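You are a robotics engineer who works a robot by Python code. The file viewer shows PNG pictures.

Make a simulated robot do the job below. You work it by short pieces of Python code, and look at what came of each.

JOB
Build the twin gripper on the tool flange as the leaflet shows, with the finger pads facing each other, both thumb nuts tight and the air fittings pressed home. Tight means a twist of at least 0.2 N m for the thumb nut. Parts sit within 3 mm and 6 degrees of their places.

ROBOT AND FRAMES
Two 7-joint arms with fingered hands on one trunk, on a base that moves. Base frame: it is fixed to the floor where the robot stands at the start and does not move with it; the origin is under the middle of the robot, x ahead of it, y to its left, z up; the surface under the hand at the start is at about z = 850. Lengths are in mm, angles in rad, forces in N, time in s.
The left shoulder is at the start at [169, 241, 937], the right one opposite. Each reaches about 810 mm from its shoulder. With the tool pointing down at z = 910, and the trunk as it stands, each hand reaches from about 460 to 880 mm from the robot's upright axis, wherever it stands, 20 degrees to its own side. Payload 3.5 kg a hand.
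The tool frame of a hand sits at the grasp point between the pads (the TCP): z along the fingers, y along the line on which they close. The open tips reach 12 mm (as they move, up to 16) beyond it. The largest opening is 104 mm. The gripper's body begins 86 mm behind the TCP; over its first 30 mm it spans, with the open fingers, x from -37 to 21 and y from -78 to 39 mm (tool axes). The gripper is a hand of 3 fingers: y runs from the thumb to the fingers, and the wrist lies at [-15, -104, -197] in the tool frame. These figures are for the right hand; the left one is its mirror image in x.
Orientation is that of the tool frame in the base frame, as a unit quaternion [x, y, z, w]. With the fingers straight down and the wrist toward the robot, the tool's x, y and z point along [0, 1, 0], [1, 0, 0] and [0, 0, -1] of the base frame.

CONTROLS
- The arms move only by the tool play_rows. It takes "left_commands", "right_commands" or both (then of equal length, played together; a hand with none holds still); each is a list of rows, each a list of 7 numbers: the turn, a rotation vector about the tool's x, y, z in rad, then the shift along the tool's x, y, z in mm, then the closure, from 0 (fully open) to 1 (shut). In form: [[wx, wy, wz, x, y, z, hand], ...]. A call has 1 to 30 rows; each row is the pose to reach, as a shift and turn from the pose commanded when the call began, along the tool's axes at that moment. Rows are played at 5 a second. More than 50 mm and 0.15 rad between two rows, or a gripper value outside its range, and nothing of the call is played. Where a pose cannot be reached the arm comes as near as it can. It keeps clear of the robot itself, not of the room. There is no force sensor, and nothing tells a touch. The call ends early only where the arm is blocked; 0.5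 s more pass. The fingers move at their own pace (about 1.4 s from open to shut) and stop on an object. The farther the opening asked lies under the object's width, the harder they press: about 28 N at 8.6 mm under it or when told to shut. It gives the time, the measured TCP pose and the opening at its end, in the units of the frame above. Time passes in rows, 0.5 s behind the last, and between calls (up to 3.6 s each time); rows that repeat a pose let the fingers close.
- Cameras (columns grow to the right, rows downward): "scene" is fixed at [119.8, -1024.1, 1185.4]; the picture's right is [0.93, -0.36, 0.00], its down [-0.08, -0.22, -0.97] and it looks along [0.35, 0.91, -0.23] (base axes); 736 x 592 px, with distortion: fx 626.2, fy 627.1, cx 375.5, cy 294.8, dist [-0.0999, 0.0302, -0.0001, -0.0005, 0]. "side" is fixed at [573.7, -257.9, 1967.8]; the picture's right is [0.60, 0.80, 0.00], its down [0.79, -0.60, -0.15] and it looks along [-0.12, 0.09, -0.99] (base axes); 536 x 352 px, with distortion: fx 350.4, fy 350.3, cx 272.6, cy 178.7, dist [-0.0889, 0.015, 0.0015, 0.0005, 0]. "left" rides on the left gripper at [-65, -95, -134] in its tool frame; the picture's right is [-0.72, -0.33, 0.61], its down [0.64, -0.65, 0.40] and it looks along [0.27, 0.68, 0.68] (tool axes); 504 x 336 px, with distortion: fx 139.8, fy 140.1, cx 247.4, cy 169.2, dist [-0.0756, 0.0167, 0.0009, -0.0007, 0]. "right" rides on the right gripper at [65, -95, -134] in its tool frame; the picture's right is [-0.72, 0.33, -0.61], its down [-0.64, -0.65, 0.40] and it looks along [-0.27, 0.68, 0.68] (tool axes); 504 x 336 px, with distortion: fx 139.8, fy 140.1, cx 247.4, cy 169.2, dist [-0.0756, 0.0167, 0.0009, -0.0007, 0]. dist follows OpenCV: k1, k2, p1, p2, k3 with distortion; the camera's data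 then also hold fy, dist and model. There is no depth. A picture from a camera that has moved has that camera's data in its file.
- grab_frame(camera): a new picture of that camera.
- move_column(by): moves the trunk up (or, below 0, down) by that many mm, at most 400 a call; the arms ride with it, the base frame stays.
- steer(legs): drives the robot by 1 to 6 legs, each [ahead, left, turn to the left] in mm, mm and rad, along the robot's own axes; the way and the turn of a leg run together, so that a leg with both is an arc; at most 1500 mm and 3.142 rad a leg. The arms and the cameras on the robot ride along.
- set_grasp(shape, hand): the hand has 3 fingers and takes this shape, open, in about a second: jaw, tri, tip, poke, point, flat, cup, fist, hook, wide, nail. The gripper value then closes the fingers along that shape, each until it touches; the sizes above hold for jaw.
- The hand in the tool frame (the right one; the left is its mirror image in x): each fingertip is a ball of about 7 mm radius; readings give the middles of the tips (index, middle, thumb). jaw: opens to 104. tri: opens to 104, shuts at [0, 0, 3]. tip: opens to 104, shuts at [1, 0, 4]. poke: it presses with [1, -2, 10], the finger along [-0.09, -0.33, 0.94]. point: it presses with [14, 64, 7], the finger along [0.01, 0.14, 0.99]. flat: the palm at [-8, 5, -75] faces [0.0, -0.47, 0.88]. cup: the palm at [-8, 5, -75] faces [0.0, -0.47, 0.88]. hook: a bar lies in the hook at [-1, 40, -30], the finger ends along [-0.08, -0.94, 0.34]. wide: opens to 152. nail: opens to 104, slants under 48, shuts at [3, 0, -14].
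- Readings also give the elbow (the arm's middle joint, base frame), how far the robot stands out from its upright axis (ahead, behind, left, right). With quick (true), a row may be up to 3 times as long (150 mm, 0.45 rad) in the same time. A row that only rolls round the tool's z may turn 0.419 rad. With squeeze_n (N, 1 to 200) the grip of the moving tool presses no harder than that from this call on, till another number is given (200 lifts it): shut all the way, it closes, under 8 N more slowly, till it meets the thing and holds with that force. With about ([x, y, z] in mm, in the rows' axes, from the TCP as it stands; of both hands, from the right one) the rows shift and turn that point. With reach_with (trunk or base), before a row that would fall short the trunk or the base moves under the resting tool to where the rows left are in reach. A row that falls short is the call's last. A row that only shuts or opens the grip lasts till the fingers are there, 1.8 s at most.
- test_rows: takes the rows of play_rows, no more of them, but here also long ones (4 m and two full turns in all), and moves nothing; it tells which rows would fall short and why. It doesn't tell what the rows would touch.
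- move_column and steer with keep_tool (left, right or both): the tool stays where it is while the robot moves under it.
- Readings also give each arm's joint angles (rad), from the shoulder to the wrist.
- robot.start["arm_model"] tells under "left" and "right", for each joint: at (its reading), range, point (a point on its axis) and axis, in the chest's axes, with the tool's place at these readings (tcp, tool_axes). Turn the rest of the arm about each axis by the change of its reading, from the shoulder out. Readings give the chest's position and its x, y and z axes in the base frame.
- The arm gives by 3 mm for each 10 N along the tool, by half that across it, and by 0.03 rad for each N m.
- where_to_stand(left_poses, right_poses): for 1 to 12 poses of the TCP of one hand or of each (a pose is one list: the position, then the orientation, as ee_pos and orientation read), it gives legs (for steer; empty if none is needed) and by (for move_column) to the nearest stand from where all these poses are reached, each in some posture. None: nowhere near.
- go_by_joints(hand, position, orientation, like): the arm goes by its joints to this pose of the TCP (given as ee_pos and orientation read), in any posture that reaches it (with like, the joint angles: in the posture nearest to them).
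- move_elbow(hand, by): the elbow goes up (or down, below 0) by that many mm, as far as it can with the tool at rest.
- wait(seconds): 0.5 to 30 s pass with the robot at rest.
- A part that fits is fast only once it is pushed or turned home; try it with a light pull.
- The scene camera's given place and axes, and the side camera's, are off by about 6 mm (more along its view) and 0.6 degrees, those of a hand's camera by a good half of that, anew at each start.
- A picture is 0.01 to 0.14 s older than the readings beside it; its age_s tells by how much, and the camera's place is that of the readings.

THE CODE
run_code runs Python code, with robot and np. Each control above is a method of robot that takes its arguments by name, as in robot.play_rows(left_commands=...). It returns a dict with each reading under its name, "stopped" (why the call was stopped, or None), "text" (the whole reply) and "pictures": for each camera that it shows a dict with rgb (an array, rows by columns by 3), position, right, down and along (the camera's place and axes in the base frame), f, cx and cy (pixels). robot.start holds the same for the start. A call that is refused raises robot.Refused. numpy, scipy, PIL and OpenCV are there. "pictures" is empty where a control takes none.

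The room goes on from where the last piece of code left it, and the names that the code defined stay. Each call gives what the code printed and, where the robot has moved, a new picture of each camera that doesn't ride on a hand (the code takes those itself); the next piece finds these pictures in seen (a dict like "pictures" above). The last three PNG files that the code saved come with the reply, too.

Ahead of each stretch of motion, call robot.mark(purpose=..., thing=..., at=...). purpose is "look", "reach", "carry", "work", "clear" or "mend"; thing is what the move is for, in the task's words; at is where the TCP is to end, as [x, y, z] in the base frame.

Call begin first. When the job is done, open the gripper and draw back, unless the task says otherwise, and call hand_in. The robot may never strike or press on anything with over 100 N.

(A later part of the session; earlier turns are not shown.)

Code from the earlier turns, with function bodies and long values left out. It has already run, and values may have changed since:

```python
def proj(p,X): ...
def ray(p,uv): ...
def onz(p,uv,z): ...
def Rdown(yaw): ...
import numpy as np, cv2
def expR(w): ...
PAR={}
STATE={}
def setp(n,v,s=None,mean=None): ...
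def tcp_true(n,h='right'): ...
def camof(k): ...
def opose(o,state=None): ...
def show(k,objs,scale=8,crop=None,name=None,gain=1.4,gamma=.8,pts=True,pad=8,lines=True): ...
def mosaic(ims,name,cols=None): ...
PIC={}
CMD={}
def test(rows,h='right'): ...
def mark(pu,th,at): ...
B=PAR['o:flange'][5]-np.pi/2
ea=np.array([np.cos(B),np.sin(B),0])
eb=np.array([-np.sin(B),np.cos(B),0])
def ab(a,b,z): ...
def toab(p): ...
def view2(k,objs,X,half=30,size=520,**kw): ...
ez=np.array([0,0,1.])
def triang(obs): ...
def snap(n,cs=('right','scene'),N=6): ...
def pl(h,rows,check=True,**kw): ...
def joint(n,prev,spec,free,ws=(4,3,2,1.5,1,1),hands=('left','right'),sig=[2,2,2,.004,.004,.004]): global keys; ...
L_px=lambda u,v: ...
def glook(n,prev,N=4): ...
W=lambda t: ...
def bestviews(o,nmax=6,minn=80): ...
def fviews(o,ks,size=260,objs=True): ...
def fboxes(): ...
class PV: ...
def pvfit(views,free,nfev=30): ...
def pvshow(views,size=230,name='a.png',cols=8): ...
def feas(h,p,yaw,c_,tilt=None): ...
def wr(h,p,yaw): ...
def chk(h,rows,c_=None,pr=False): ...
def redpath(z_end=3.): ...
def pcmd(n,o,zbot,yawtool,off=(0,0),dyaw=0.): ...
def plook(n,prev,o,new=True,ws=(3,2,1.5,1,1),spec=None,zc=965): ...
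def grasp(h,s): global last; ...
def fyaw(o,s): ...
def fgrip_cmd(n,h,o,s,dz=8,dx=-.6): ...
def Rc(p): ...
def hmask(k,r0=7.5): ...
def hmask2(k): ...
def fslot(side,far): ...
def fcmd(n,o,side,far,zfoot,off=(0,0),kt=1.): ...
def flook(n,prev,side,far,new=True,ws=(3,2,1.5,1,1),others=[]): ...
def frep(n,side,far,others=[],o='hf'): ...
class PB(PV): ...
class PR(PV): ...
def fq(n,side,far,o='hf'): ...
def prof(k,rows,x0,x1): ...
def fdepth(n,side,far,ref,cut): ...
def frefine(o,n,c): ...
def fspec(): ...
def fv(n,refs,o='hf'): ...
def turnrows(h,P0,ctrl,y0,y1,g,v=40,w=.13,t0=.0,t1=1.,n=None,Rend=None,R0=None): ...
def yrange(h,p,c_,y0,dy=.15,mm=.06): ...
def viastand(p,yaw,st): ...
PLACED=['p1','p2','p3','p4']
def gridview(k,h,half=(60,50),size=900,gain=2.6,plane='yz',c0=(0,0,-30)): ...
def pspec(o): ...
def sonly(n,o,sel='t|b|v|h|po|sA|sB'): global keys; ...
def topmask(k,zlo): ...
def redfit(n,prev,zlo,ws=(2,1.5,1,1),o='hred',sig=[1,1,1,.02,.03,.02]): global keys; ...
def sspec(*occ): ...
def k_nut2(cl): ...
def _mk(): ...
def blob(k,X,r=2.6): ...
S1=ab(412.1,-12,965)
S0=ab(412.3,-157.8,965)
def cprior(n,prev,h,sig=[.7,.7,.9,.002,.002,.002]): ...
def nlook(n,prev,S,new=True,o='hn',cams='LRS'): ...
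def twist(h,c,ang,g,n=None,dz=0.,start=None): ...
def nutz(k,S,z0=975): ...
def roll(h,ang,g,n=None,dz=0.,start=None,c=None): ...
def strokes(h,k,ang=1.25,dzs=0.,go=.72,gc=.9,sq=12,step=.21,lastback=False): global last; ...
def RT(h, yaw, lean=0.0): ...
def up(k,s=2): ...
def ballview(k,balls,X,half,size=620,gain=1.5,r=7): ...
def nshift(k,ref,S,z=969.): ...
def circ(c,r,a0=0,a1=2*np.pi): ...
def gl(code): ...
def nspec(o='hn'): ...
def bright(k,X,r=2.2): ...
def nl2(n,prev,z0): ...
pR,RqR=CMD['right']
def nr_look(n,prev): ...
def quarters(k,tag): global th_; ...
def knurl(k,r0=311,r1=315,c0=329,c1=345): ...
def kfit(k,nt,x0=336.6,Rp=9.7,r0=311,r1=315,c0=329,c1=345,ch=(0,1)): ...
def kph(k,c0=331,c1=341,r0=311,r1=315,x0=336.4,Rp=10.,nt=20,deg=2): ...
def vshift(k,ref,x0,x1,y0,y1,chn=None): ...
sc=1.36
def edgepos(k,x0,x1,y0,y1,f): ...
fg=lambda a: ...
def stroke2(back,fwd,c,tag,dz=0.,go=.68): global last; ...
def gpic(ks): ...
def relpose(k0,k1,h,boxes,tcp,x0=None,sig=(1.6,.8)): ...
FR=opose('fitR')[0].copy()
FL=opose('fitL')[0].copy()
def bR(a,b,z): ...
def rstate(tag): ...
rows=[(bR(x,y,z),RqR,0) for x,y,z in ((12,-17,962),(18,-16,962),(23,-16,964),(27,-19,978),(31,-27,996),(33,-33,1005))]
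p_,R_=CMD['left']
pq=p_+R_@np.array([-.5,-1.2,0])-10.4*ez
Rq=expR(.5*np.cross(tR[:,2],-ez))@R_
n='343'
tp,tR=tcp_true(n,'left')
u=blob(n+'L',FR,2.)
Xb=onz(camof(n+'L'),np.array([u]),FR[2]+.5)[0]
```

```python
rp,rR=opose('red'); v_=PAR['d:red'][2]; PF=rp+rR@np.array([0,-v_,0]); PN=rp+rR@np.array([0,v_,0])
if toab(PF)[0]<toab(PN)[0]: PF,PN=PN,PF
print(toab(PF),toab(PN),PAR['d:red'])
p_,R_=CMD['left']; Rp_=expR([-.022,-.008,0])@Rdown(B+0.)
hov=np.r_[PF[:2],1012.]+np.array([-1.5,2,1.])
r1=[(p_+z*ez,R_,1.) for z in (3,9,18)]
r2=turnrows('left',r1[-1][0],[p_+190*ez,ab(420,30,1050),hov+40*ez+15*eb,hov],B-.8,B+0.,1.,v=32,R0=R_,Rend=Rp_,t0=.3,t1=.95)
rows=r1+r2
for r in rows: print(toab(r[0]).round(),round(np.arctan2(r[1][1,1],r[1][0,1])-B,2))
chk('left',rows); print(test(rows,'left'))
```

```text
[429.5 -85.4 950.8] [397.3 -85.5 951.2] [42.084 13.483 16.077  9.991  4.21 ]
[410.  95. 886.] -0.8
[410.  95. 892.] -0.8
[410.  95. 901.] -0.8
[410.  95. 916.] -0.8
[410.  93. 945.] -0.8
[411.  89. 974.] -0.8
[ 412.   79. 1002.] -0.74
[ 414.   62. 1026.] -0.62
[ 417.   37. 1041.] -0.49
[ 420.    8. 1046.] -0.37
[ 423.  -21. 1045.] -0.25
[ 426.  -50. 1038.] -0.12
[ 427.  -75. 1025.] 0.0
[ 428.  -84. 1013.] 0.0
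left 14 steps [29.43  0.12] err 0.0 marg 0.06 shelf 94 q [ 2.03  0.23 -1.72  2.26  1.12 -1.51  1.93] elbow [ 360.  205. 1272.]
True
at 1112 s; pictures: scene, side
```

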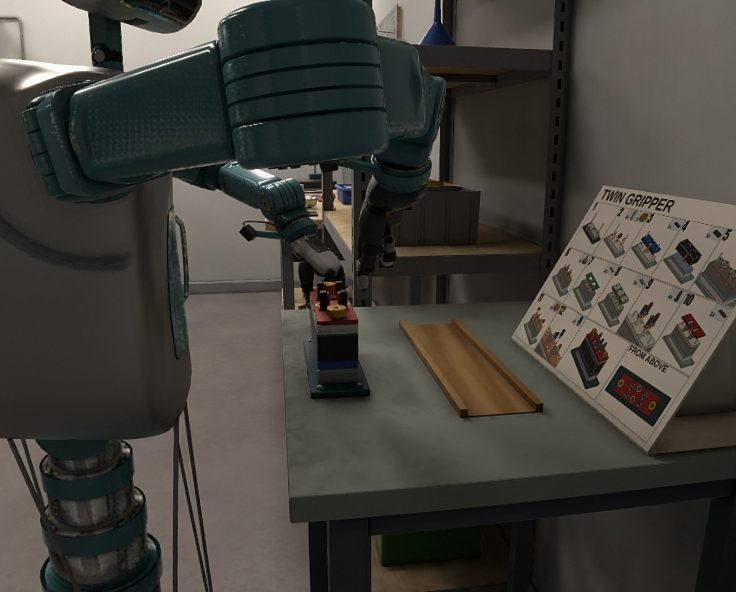

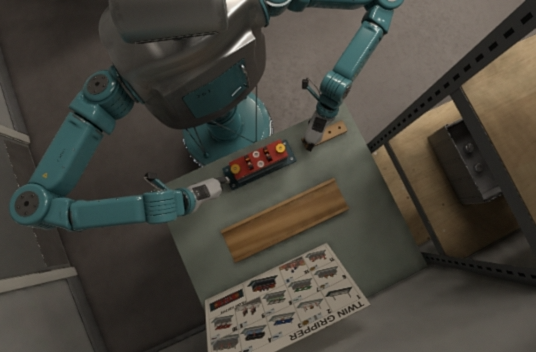

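```python
mark('carry','air fitting',hov); pl('left',rows[:4])
snap('344',('left',),N=12); n='344'; cprior(n,'343','left',[1,1,1,.003,.003,.003])
mosaic([view2(m+'L',[],tcp_true(m,'left')[0]-10*ez,half=30,size=700,lines=False,gain=1.7) for m in ('343','344')],'a.png',2)
```

```text
t=1113.1 stop=None pos=[421.5   6.8 914.9] yaw=-1.005 tilt=[ 0.012 -0.011] gap=3.0 tips=[[-8.0, 6.6, 4.9], [8.3, 8.3, 4.2], [-1.4, -12.2, 2.7]]
  q=[1.539, 1.176, -1.651, 2.36, 1.136, -0.813, 0.339] elbow=[260.5, 357.3, 1149.2] chest=[77.9, -142.6, 1183.5] base=[22.1, -138.2, -0.054]
  read-cmd=[ 0.5  1.2 -1. ] rot=[0.017 0.007 0.01 ]
  TEXT: left joints allow a turn about the tool's z of: [3.665, -0.524]
at 1113 s; pictures: scene, side, a.png
```

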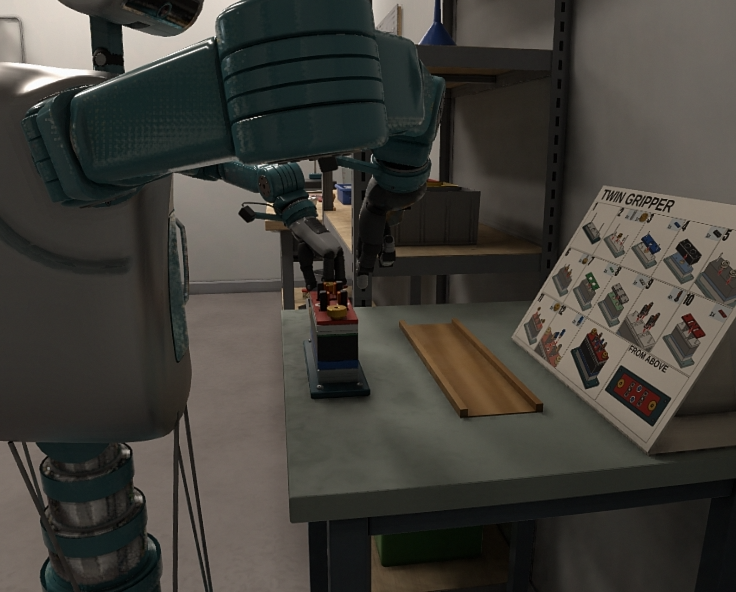

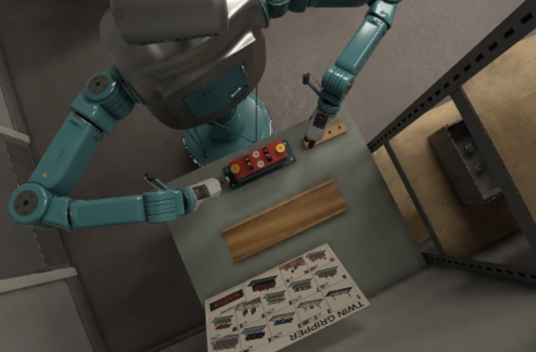

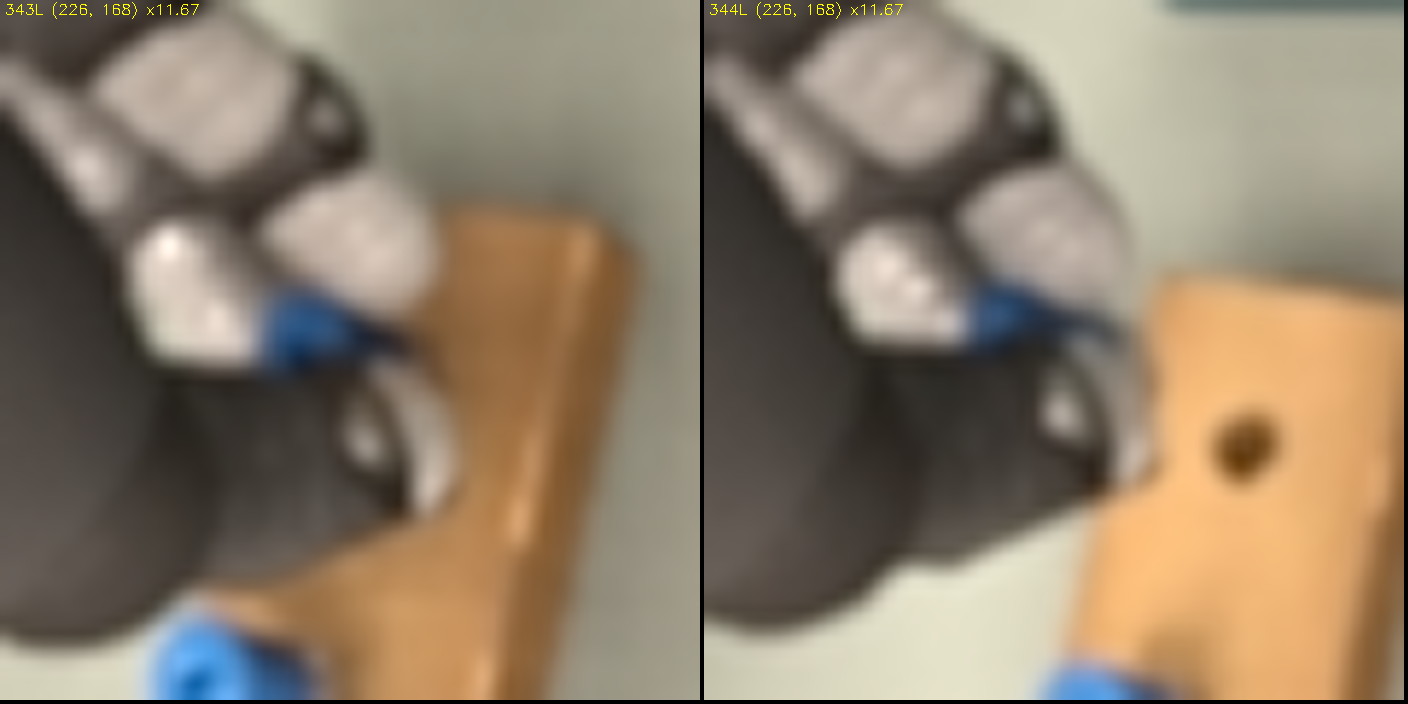

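```python
pl('left',rows[4:])
snap('345',('left','right','scene'),N=16); n='345'
cprior(n,'341','right',[1.5,1.5,1.5,.004,.004,.004]); setp('n:345:left',np.array([0,-.5,2.,.005,.008,.003]),[3,3,2,.008,.008,.005])
def fspec(): 
    oc=PLACED+['nl','nr']
    return [('R','red','t|po',*oc),('R','flange','Bt|Bb','grey','black','red',*oc),('R','nr','ot|in|ob|os'),('L','red','t|po|pi',*oc),('L','flange','Bt|Bb','grey','black','red',*oc),('L','holder','t'),('L','nr','ot|in|ob|os')]
joint(n,None,fspec(),[],ws=(4,3,2,1.5,1))
tp,tR=tcp_true(n,'left'); print((toab(tp)-toab(PF)).round(1),tR[:2,2].round(3))
mosaic([view2(n+c,['red'],tp-28*ez,half=hh,size=620,pts=False,gain=g) for c,hh,g in (('L',44,1.7),('R',30,1.3),('S',36,2.))]+[view2(n+c,[],tp-14*ez,half=hh,size=620,lines=False,gain=g) for c,hh,g in (('L',24,1.9),('R',16,1.5),('S',18,2.4))],'a.png',3)
```

```text
t=1115.5 stop=None pos=[ 402.3 -174.6 1011.3] yaw=-0.205 tilt=[ 0.008 -0.001] gap=3.0 tips=[[-9.4, 6.7, 4.0], [9.1, 8.0, 4.8], [-1.4, -9.8, 2.8]]
  q=[1.869, 0.222, -1.578, 2.244, 1.073, -1.691, 1.847] elbow=[411.8, 118.1, 1220.7] chest=[78.1, -143.5, 1181.2] base=[22.1, -138.2, -0.054]
  read-cmd=[ 2.4 -1.8 -1.7] rot=[ 0.021 -0.     0.009]
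  TEXT: left joints allow a turn about the tool's z of: [4.363, -1.92]
left n [ 0.979 -0.755  0.179  0.01   0.006  0.008] true-cmd [ 2.6 -2.3 -2.4]
right n [ 0.277  1.266  2.288 -0.009  0.006 -0.004] true-cmd [-0.9  3.1  0.5]
[ 1.1 -0.1 59.8] [0.002 0.01 ]
at 1115 s; pictures: scene, side, a.png
```

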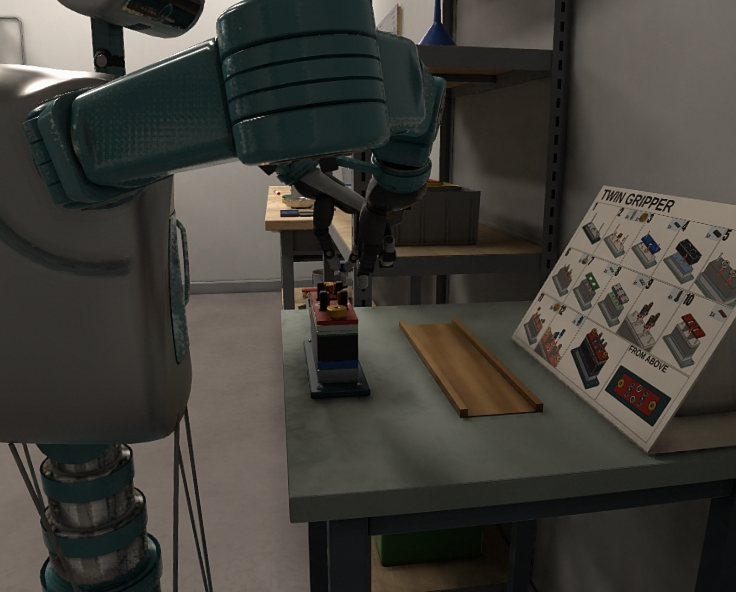

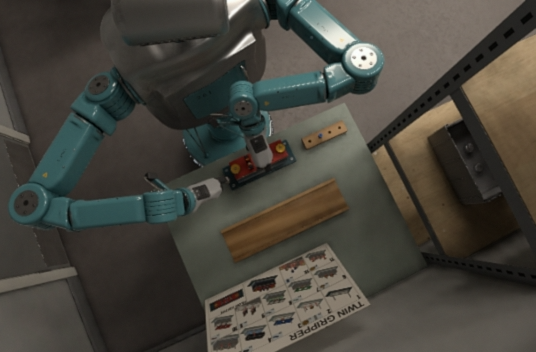

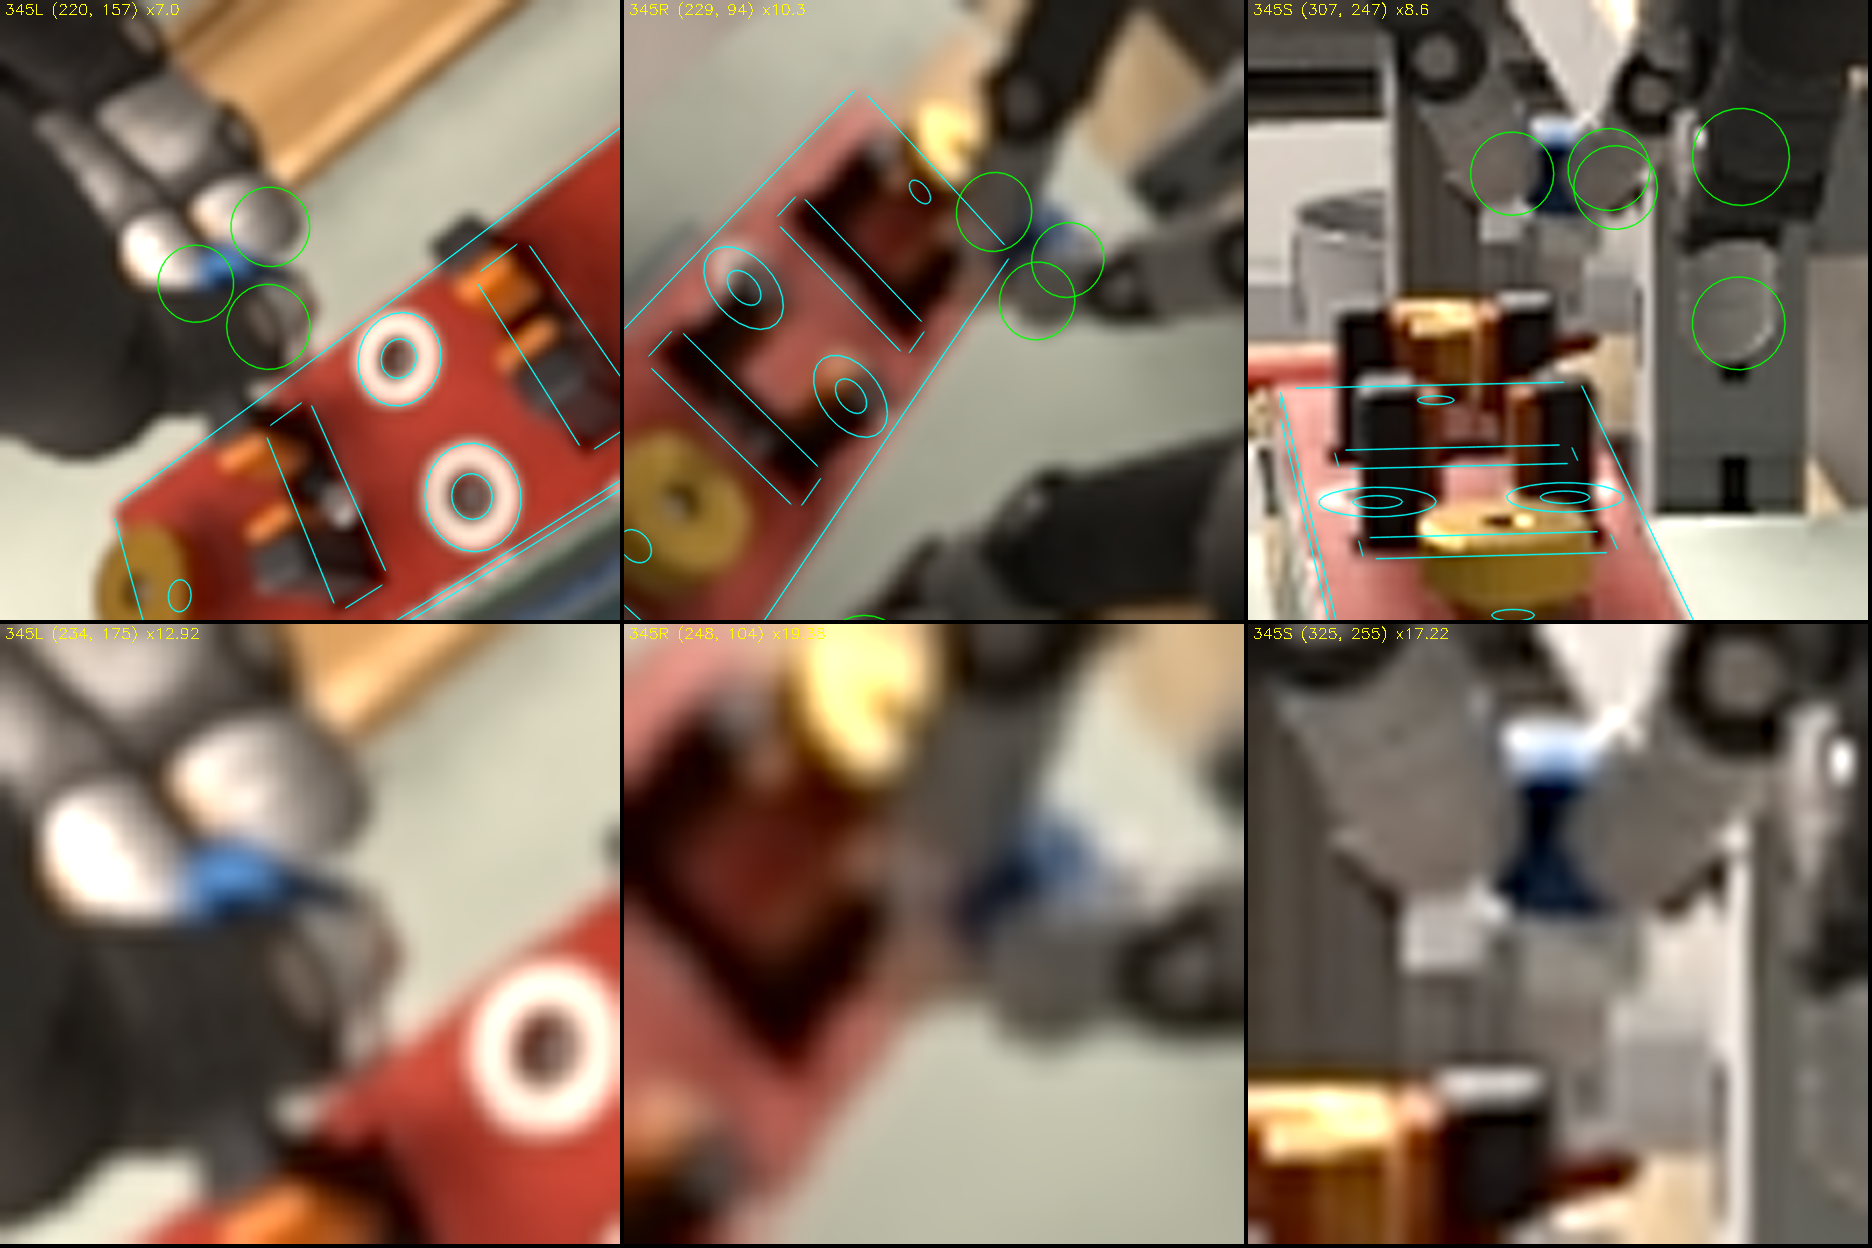

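```python
def dview(k,ref,x0,y0,x1,y1,s=18,g=8):
    a=PIC[k]['f32'][y0:y1,x0:x1]; b=PIC[ref]['f32'][y0:y1,x0:x1]
    f=lambda z:cv2.resize(np.clip(z,0,255).astype(np.uint8),None,fx=s,fy=s,interpolation=cv2.INTER_NEAREST)
    return [f(a*3),f(b*3),f(128+g*(a-b))]
mosaic(dview('345S','341S',328,256,360,290),'a.png',3)
print((PIC['345S']['f32']-PIC['341S']['f32'])[270:286,336:352].mean(2).round().astype(int))
Rf_=PIC['345R']['f32']; mosaic(dview('345R','341R',250,104,282,136,g=3),'b.png',3)
```

```text
[[ 30  43  67  22  -1   3   3  -3  -2   9  19  15 -32 -64 -68 -56]
 [ 51  53  77  79  19   9   3  -1  -7   2  15  25  -8 -79 -57 -10]
 [ 56  34  47  55  38  39  31  26  18  19  25  34  33 -29 -16   5]
 [ 56  30  40  28  29  42  44  38  26  23  27  32  50  15  -1   1]
 [ 53  28  34  29  28  43  45  41  37  32  27  29  54  28  -3  -1]
 [ 18  16  22  31  30  44  46  42  39  37  30  33  62  39  -4   1]
 [ 15  11   9  25  28  39  41  39  36  33  41  46  64  38  -3  -1]
 [ 20  13   6  22  30  32  33  32  31  30  58  59  59  35  -2  -1]
 [ 20  14   6  10  30  32  33  33  32  30  58  56  57  45  11   1]
 [ 20  15   9  -1  27  32  34  36  34  33  47  44  45  44  17  -1]
 [ 16  10  13   1  15  19  30  36  36  33  50  49  48  47  42   7]
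 [ -4 -11 -11 -12 -10  -7  16  37  27  31  49  47  46  46  46  29]
 [ -6  -9  -9  -8  -9  -8   7  37  29  33  46  45  45  46  47  50]
 [ -8  -4  -4  -3  -2  -4   6  33  37  41  46  41  42  42  41  48]
 [ -5  -1  -1  -1  -1  -3   4  31  52  55  45  42  41  38  39  47]
 [ -1  -1  -1  -1  -1  -3   2  22  42  35  27  37  47  43  44  37]]
at 1115 s; pictures: a.png, b.png
```

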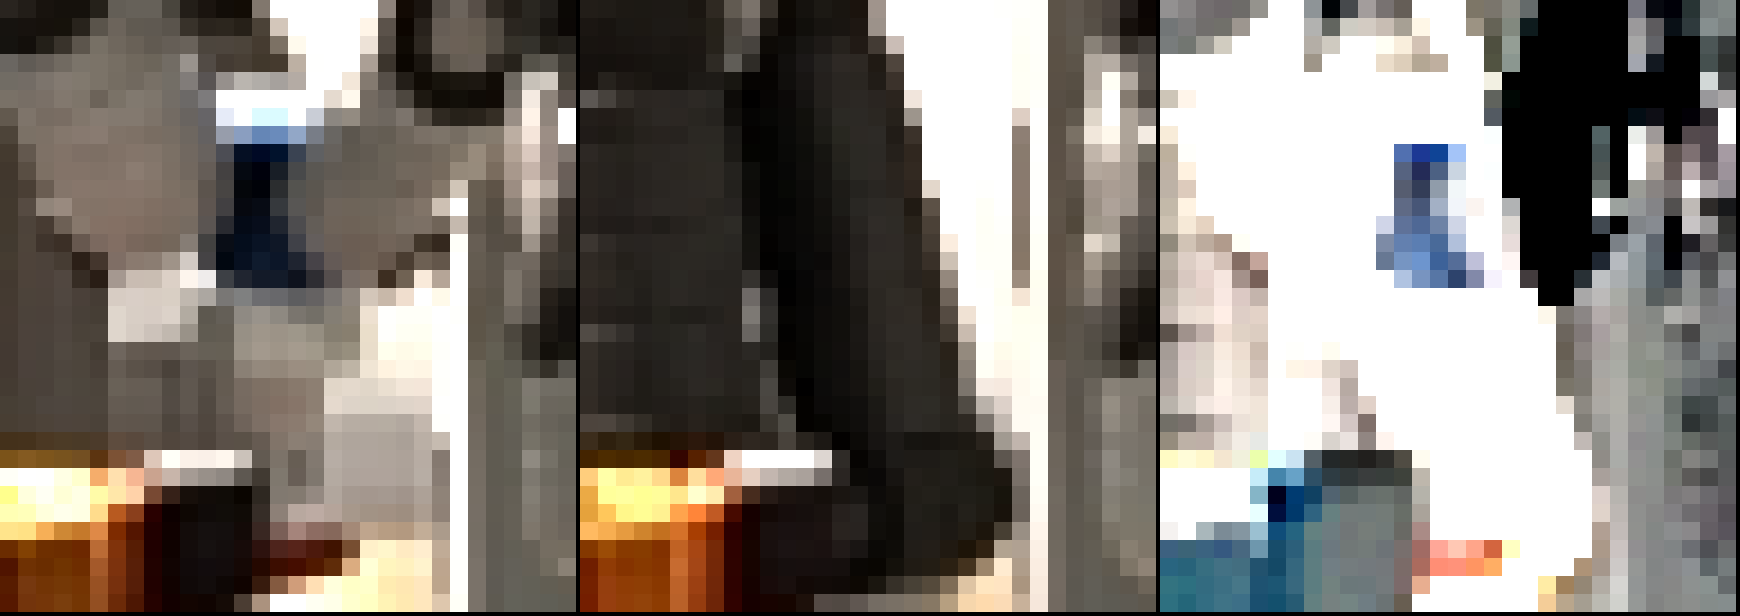

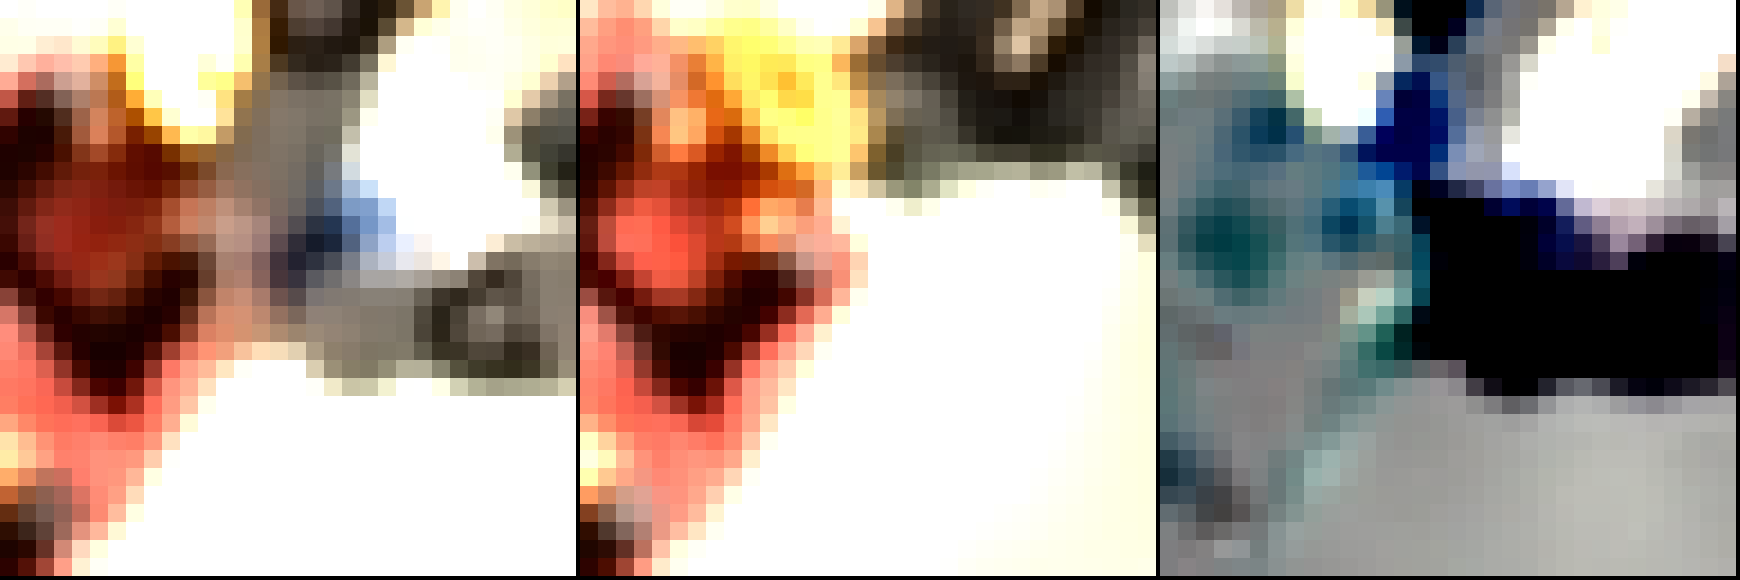

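```python
mosaic(dview('345S','319S',328,256,360,290,g=6),'a.png',3)
d_=(PIC['345S']['f32']-PIC['319S']['f32'])[268:286,335:352]; print(np.arange(335,352)); print(np.abs(d_).mean(2).round().astype(int)); print(PIC['319S']['f32'][268:286,335:352].mean(2).round().astype(int)); print(PIC['345S']['f32'][268:286,335:352].mean(2).round().astype(int))
```

```text
[335 336 337 338 339 340 341 342 343 344 345 346 347 348 349 350 351]
[[55 55 54 52 61 77 86 85 77 63 58 56 56 55 54 54 56]
 [42 43 52 43 63 88 79 79 81 68 57 56 57 57 54 56 74]
 [29 30 37 26 61 80 69 70 78 77 67 56 56 54 57 68 61]
 [ 7  5  0 12 10 49 59 69 70 82 75 62 50 49 72 54 11]
 [ 0  1  0  8 15 31 29 36 39 46 47 49 41 21 25 13  4]
 [ 1  1  0 14 44 41 26 11  1  6 37 47 43 11  3  3  2]
 [ 1  0  7 19 32  4 15 14 15  8 24 47 45 13  4  2  1]
 [ 1  0  0  4  2  2 19 19 13  6 17 40 36  9  4  0  1]
 [ 0  0  1  1  0  2  9 11  8  1 13 25 16  2  2  0  0]
 [ 0  1  0  1  3  3  3  3  1 11 16  6  1  0  0  0  0]
 [ 0  0  0  1  3  1  2  3  2 10 17  1  1  0  1  1  0]
 [ 0  0  2  2  4  4  1  3  1  6  2  0  0  0  0  1  0]
 [ 1  1  0  3  7  8  5  4  2  2  0  0  0  0  0  0  1]
 [ 2 20 37 38 39 42 28  6  3  0  0  0  0  0  1  0  1]
 [ 8  7  9 10 11 16  7  7  3  1  0  0  0  0  0  0  0]
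 [ 5  3  2  3  3  2  4  5  3  1  0  0  0  0  0  0  1]
 [ 4  3  2  4  5  4  5  5  2  2  0  0  0  0  1  1  0]
 [ 6  3  2  2  3  3  4  4  0  1  0  0  0  0  0  0  0]]
[[92 92 90 88 90 91 90 91 90 89 89 90 89 89 89 91 94]
 [77 77 86 85 85 93 84 86 90 91 89 88 88 89 88 89 93]
 [71 73 87 93 84 82 75 80 87 90 90 87 87 87 87 88 93]
 [70 68 70 70 69 71 72 78 80 89 91 88 87 87 87 87 89]
 [69 70 69 70 70 71 72 72 74 77 80 88 86 87 87 87 88]
 [70 70 71 71 73 73 72 60 45 45 74 88 87 86 87 86 87]
 [70 65 69 67 62 34 32 36 33 42 70 88 87 86 87 86 86]
 [29 29 30 29 29 29 29 32 36 46 67 85 82 82 82 83 83]
 [27 26 21 28 27 32 33 35 37 48 61 81 76 74 78 83 82]
 [31 30 25 30 28 33 33 34 38 51 59 77 73 71 74 77 77]
 [30 30 25 30 28 32 34 34 38 50 59 74 71 70 71 72 71]
 [28 28 25 29 27 32 33 34 39 48 47 61 58 58 58 57 62]
 [26 27 23 28 30 35 32 34 41 40 42 57 55 55 55 54 58]
 [33 48 50 43 41 40 37 36 42 32 40 58 56 56 56 54 57]
 [72 50 53 42 37 29 23 27 43 33 40 57 55 55 55 54 58]
 [73 27 11  9  8  6  6 18 43 42 46 55 51 51 52 50 55]
 [26  8  3  7  9  9  8 20 46 59 58 56 51 49 49 47 53]
 [17  7  4  7  9  9  9 18 34 48 38 37 46 55 53 51 58]]
[[37 37 36 36 29 15  4  5 13 26 31 33 33 33 35 37 38]
 [35 34 35 42 22  5  5  7  9 23 32 32 32 32 34 33 18]
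 [41 42 49 68 23  3  6 10  8 13 24 31 31 32 30 21 32]
 [63 63 70 82 79 22 13 10 10  7 16 27 37 37 16 33 78]
 [69 69 69 61 56 40 43 37 35 31 33 39 45 66 62 74 92]
 [69 68 70 57 29 32 46 49 46 39 37 42 43 75 90 89 89]
 [68 65 61 48 30 30 48 50 49 50 47 41 42 73 90 88 87]
 [30 29 29 33 32 32 48 51 49 51 50 45 47 73 85 84 85]
 [27 26 22 29 27 30 43 46 45 47 48 55 60 76 80 83 82]
 [31 31 25 29 26 30 36 38 39 41 42 71 72 71 74 77 77]
 [30 30 25 29 25 31 36 37 38 40 43 72 70 70 70 71 71]
 [28 29 23 27 24 28 33 38 40 42 45 61 58 58 58 56 61]
 [25 26 24 25 23 27 27 31 39 42 42 57 55 55 55 54 59]
 [33 68 86 81 80 82 65 30 38 31 40 58 56 56 55 54 58]
 [64 57 61 52 48 46 29 19 40 32 40 57 55 55 55 54 58]
 [75 27 12  6  4  4  2 13 40 41 46 56 51 51 52 50 54]
 [26  5  1  3  4  5  4 15 43 57 58 56 51 49 49 48 53]
 [12  4  2  5  6  6  4 14 34 47 39 37 47 55 52 51 58]]
at 1115 s; pictures: a.png
```

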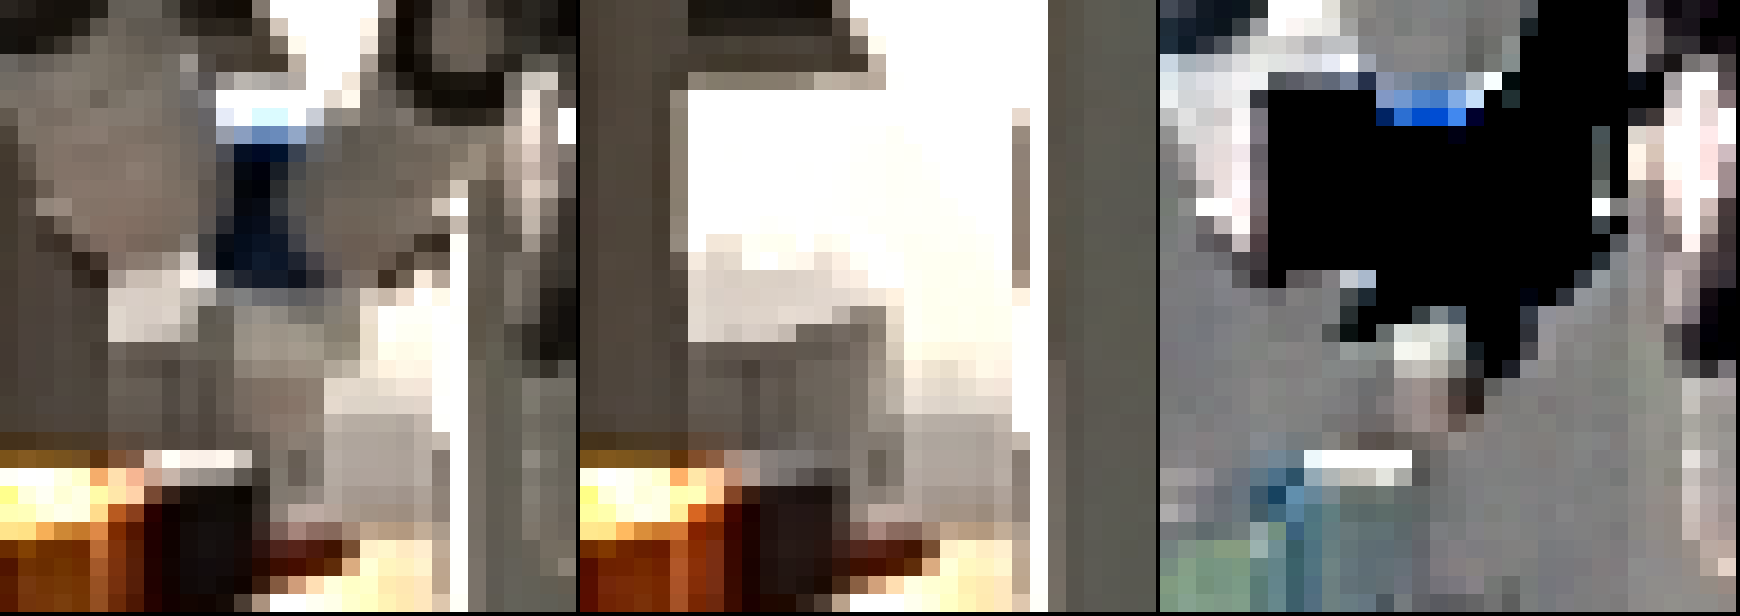

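```python
def onb(k,u,b):
    c=camof(k); d=ray(c,np.array([u],float))[0]; t=(b-toab(c['position'])[1])/(d@eb); return c['position']+t*d
def ona(k,u,a):
    c=camof(k); d=ray(c,np.array([u],float))[0]; t=(a-toab(c['position'])[0])/(d@ea); return c['position']+t*d
print('stem end',toab(onb('345S',[343.0,278.8],-85.3)),'hex',toab(onb('345S',[342.95,273.5],-85.3)),'top',toab(onb('345S',[342.7,262],-85.3)))
# ring edges in the scene
a=PIC['345S']['f32']; print(np.arange(312,354)[[0,-1]]); print(a[302:308,312:322,2].round().astype(int)); print(a[301:308,345:354,2].round().astype(int))
for X_,s in ((PF,1),(PN,-1)): print(proj(camof('345S'),[X_,X_+s*10*ea]))
# blue blob in R and L
def blue(k,X,r=7):
    u=proj(camof(k),X)[0]; x0,y0=int(u[0])-r,int(u[1])-r; a=PIC[k]['f32'][y0:y0+2*r+1,x0:x0+2*r+1]; w=np.clip(a[...,2]-a[...,0]-8,0,None); vv,uu=np.mgrid[y0:y0+2*r+1,x0:x0+2*r+1]
    return np.array([(w*uu).sum(),(w*vv).sum()])/w.sum(),w
uR,w=blue('345R',tp); print(uR); print(w.round().astype(int)[2:-2,2:-2])
for z in (1008,1010,1012,1014): print(z,toab(onz(camof('345R'),np.array([uR]),z)[0]))
for m in ('343','344','345'):
    tpm,tRm=tcp_true(m,'left'); uL,w=blue(m+'L',tpm); print(m,uL,STATE[m]['r']['left_fingertips'])
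tpm,tRm=tcp_true('343','left'); print('in tool when in the holder',tRm.T@(FR+np.array([.2,0,.5])-tpm))
```

```text
stem end [429.3 -85.3 989.2] hex [429.3 -85.3 997.1] top [ 429.1  -85.3 1014.2]
[312 353]
[[ 50  75  72  70  67  67  74  74  10   0]
 [ 62  77  75  79  88  99 101  95  15   0]
 [ 66  76  79 115 124 116  70  46   3   0]
 [ 83  76  75 102 122 122 100  85  14   0]
 [102  73  73  74  76  78  88  96  16   0]
 [ 98  66  71  71  73  72  76  79  12   0]]
[[  1   0  34  78  46   8  24  55  80]
 [  1   0  45  93  66  22  22  53  80]
 [  0   5  78 140  96  43  25  51  79]
 [  0   3  73 121  82  61  34  56  78]
 [  0   0  40  77  62  64  49  60  77]
 [ 20   0  26  68  63  61  49  56  71]
 [ 48  15  24  69  64  55  52  56  90]]
[[343.312 304.242]
 [350.043 304.004]]
[[321.536 304.785]
 [314.723 305.024]]
[269.683 115.64 ]
[[ 0  0  0  0  0  0  0  0  0  0  0]
 [ 0  0  0  0  0  0  0  0  0  0  0]
 [ 0  0  0  0  0  0  0  0  0  0  0]
 [ 0  0  0  0  0  2  8  8  0  0  0]
 [ 0  0  0  0  0  7 16 18 10  0  0]
 [ 0  0  0  0  0  7 15 19 14  1  0]
 [ 0  0  0  0  0  3  7 11  9  0  0]
 [ 0  0  0  0  0  0  0  0  0  0  0]
 [ 0  0  0  0  0  0  0  0  0  0  0]
 [ 0  0  0  0  0  0  0  0  0  0  0]
 [ 0  0  0  0  0  0  0  0  0  0  0]]
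1008 [ 431.4  -76.8 1008. ]
1010 [ 430.9  -80.2 1010. ]
1012 [ 430.4  -83.6 1012. ]
1014 [ 429.9  -87.  1014. ]
343 [251.496 195.754] [[-8.7, 5.2, 3.9], [8.8, 7.9, 4.0], [0.1, -14.0, 2.5]]
344 [251.022 194.44 ] [[-8.0, 6.6, 4.9], [8.3, 8.3, 4.2], [-1.4, -12.2, 2.7]]
345 [251.292 194.194] [[-9.4, 6.7, 4.0], [9.1, 8.0, 4.8], [-1.4, -9.8, 2.8]]
in tool when in the holder [ 0.805  0.242 -2.027]
at 1115 s; pictures: none, as the robot has not moved
```

```python
p_,R_=CMD['left']; pq=p_-.5*ea+.3*eb-35*ez
mark('carry','air fitting',pq-8*ez); pl('left',[(np.r_[pq[:2],z],R_,1.) for z in (p_[2]-9,p_[2]-21,pq[2]+4,pq[2])])
def flook(n,prev,P,ztop,pic=True):
    snap(n,('left','right','scene'),N=16)
    for h in ('left','right'): cprior(n,prev,h)
    joint(n,None,fspec(),[],ws=(2,1.5,1))
    tp,tR=tcp_true(n,'left'); print('tcp-port',(toab(tp)-toab(P)).round(1),tR[:2,2].round(3),'blue in L',blue(n+'L',tp)[0])
    uR=blue(n+'R',np.r_[P[:2],ztop],5)[0]; print('R',[(z,(toab(onz(camof(n+'R'),np.array([uR]),z)[0])-toab(P))[:2].round(1).tolist()) for z in (ztop-2,ztop-1,ztop)])
    Xc=np.r_[P[:2],ztop-12]
    mosaic([view2(n+c,['red'],Xc,half=hh,size=620,pts=False,gain=g) for c,hh,g in (('L',30,1.7),('R',20,1.3),('S',22,2.))]+[view2(n+c,[],Xc,half=hh,size=620,lines=False,gain=g) for c,hh,g in (('L',20,1.9),('R',14,1.8),('S',16,2.6))],'a.png',3)
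flook('346','345',PF,979.2)
```

```text
t=1116.6 stop=None pos=[ 401.6 -174.6  974.3] yaw=-0.208 tilt=[ 0.008 -0.001] gap=3.2 tips=[[-9.4, 6.7, 4.0], [9.1, 8.0, 4.8], [-1.4, -9.8, 2.8]]
  q=[1.801, 0.216, -1.66, 2.251, 0.965, -1.669, 1.874] elbow=[413.8, 118.9, 1199.6] chest=[78.1, -143.5, 1181.2] base=[22.2, -138.2, -0.054]
  read-cmd=[ 2.1 -2.2 -3.7] rot=[ 0.021 -0.     0.006]
  TEXT: left joints allow a turn about the tool's z of: [4.363, -1.745]
left n [ 1.663 -0.593  1.305  0.009  0.008  0.008] true-cmd [ 3.2 -2.2 -2.5]
right n [ 0.263  1.242  2.75  -0.01   0.007 -0.004] true-cmd [-0.8  3.   0.8]
tcp-port [ 1.1  0.4 24.7] [-0.     0.009] blue in L [251.028 194.24 ]
R [(977.2, [1.0, 1.9]), (978.2, [0.8, 0.6]), (979.2, [0.6, -0.8])]
at 1117 s; pictures: scene, side, a.png
```

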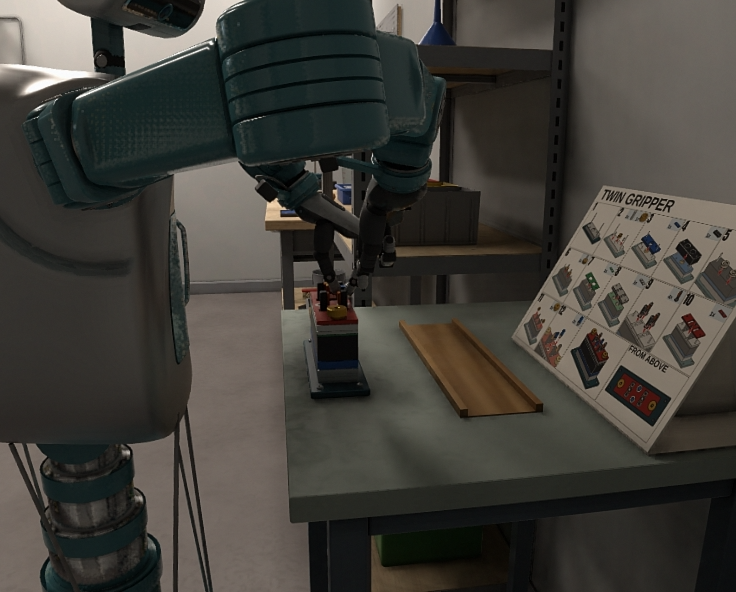

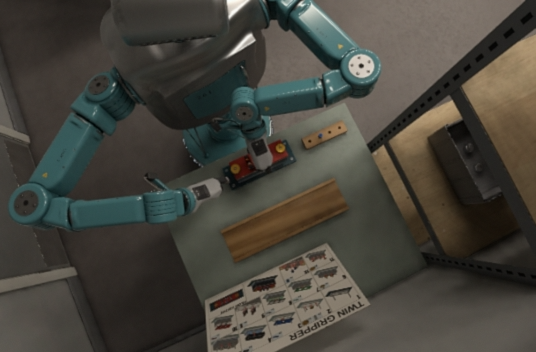

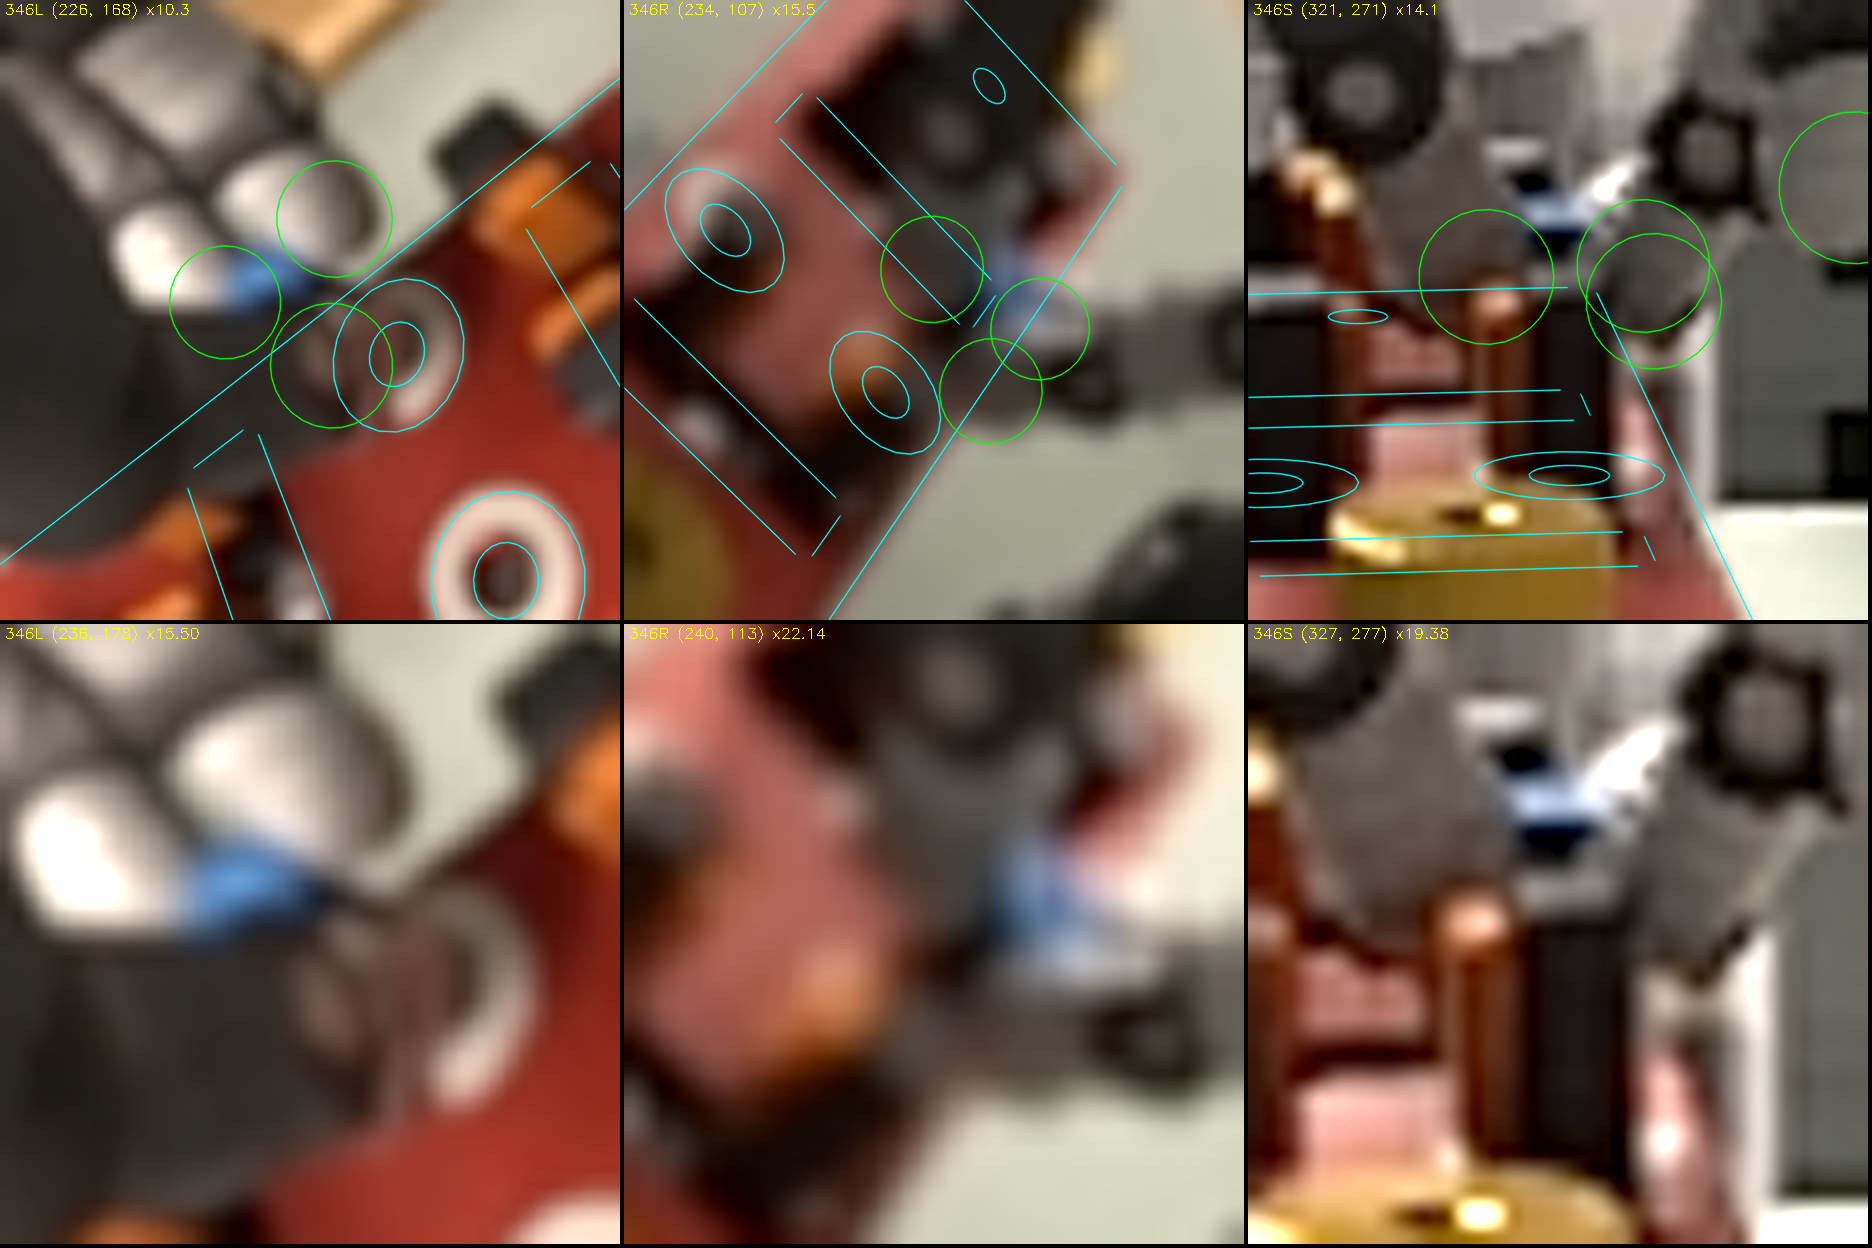

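```python
def ftop(k,P,z0):
    """height of the fitting's bright blue top in the scene"""
    u=proj(camof(k),np.r_[P[:2],z0])[0]; x0,y0=int(round(u[0]))-4,int(round(u[1]))-5; a=PIC[k]['f32'][y0:y0+11,x0:x0+8]; w=np.clip(a[...,2]-a[...,0]-10,0,None)*(a[...,2]>60)
    if w.sum()==0: return None
    vv,uu=np.mgrid[y0:y0+11,x0:x0+8]; c=np.array([(w*uu).sum(),(w*vv).sum()])/w.sum(); return c.round(2),toab(onb(k,c,toab(P)[1])).round(1)
p_,R_=CMD['left']; pq=p_-.2*eb
mark('work','air fitting',pq-6*ez); pl('left',[(pq-z*ez,R_,1.) for z in (1.5,3,4.5,6)])
flook('347','346',PF,974); print(ftop('345S',PF,1014),ftop('346S',PF,979),ftop('347S',PF,975))
```

```text
t=1117.6 stop=None pos=[ 402.1 -173.7  970.1] yaw=-0.208 tilt=[ 0.008 -0.001] gap=3.2 tips=[[-9.4, 6.7, 4.0], [9.1, 8.0, 4.8], [-1.4, -9.8, 2.8]]
  q=[1.791, 0.216, -1.672, 2.25, 0.948, -1.663, 1.88] elbow=[411.5, 115.0, 1197.4] chest=[78.1, -143.5, 1181.2] base=[22.2, -138.2, -0.054]
  read-cmd=[ 2.6 -1.1 -1.9] rot=[ 0.021 -0.     0.006]
  TEXT: left joints allow a turn about the tool's z of: [4.363, -1.745]
left n [ 1.305 -1.202  0.518  0.009  0.01   0.009] true-cmd [ 3.4 -1.9 -2.1]
right n [ 0.274  1.244  2.849 -0.011  0.007 -0.005] true-cmd [-0.9  3.   0.9]
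tcp-port [ 1.3  0.6 19.1] [-0.001  0.008] blue in L [250.981 194.258]
R [(972, [0.9, 2.4]), (973, [0.7, 1.0]), (974, [0.5, -0.3])]
(array([342.5, 262.5]), array([ 428.8,  -85.4, 1013.5])) (array([342.1 , 285.62]), array([427.9, -85.4, 979.1])) None
at 1118 s; pictures: scene, side, a.png
```

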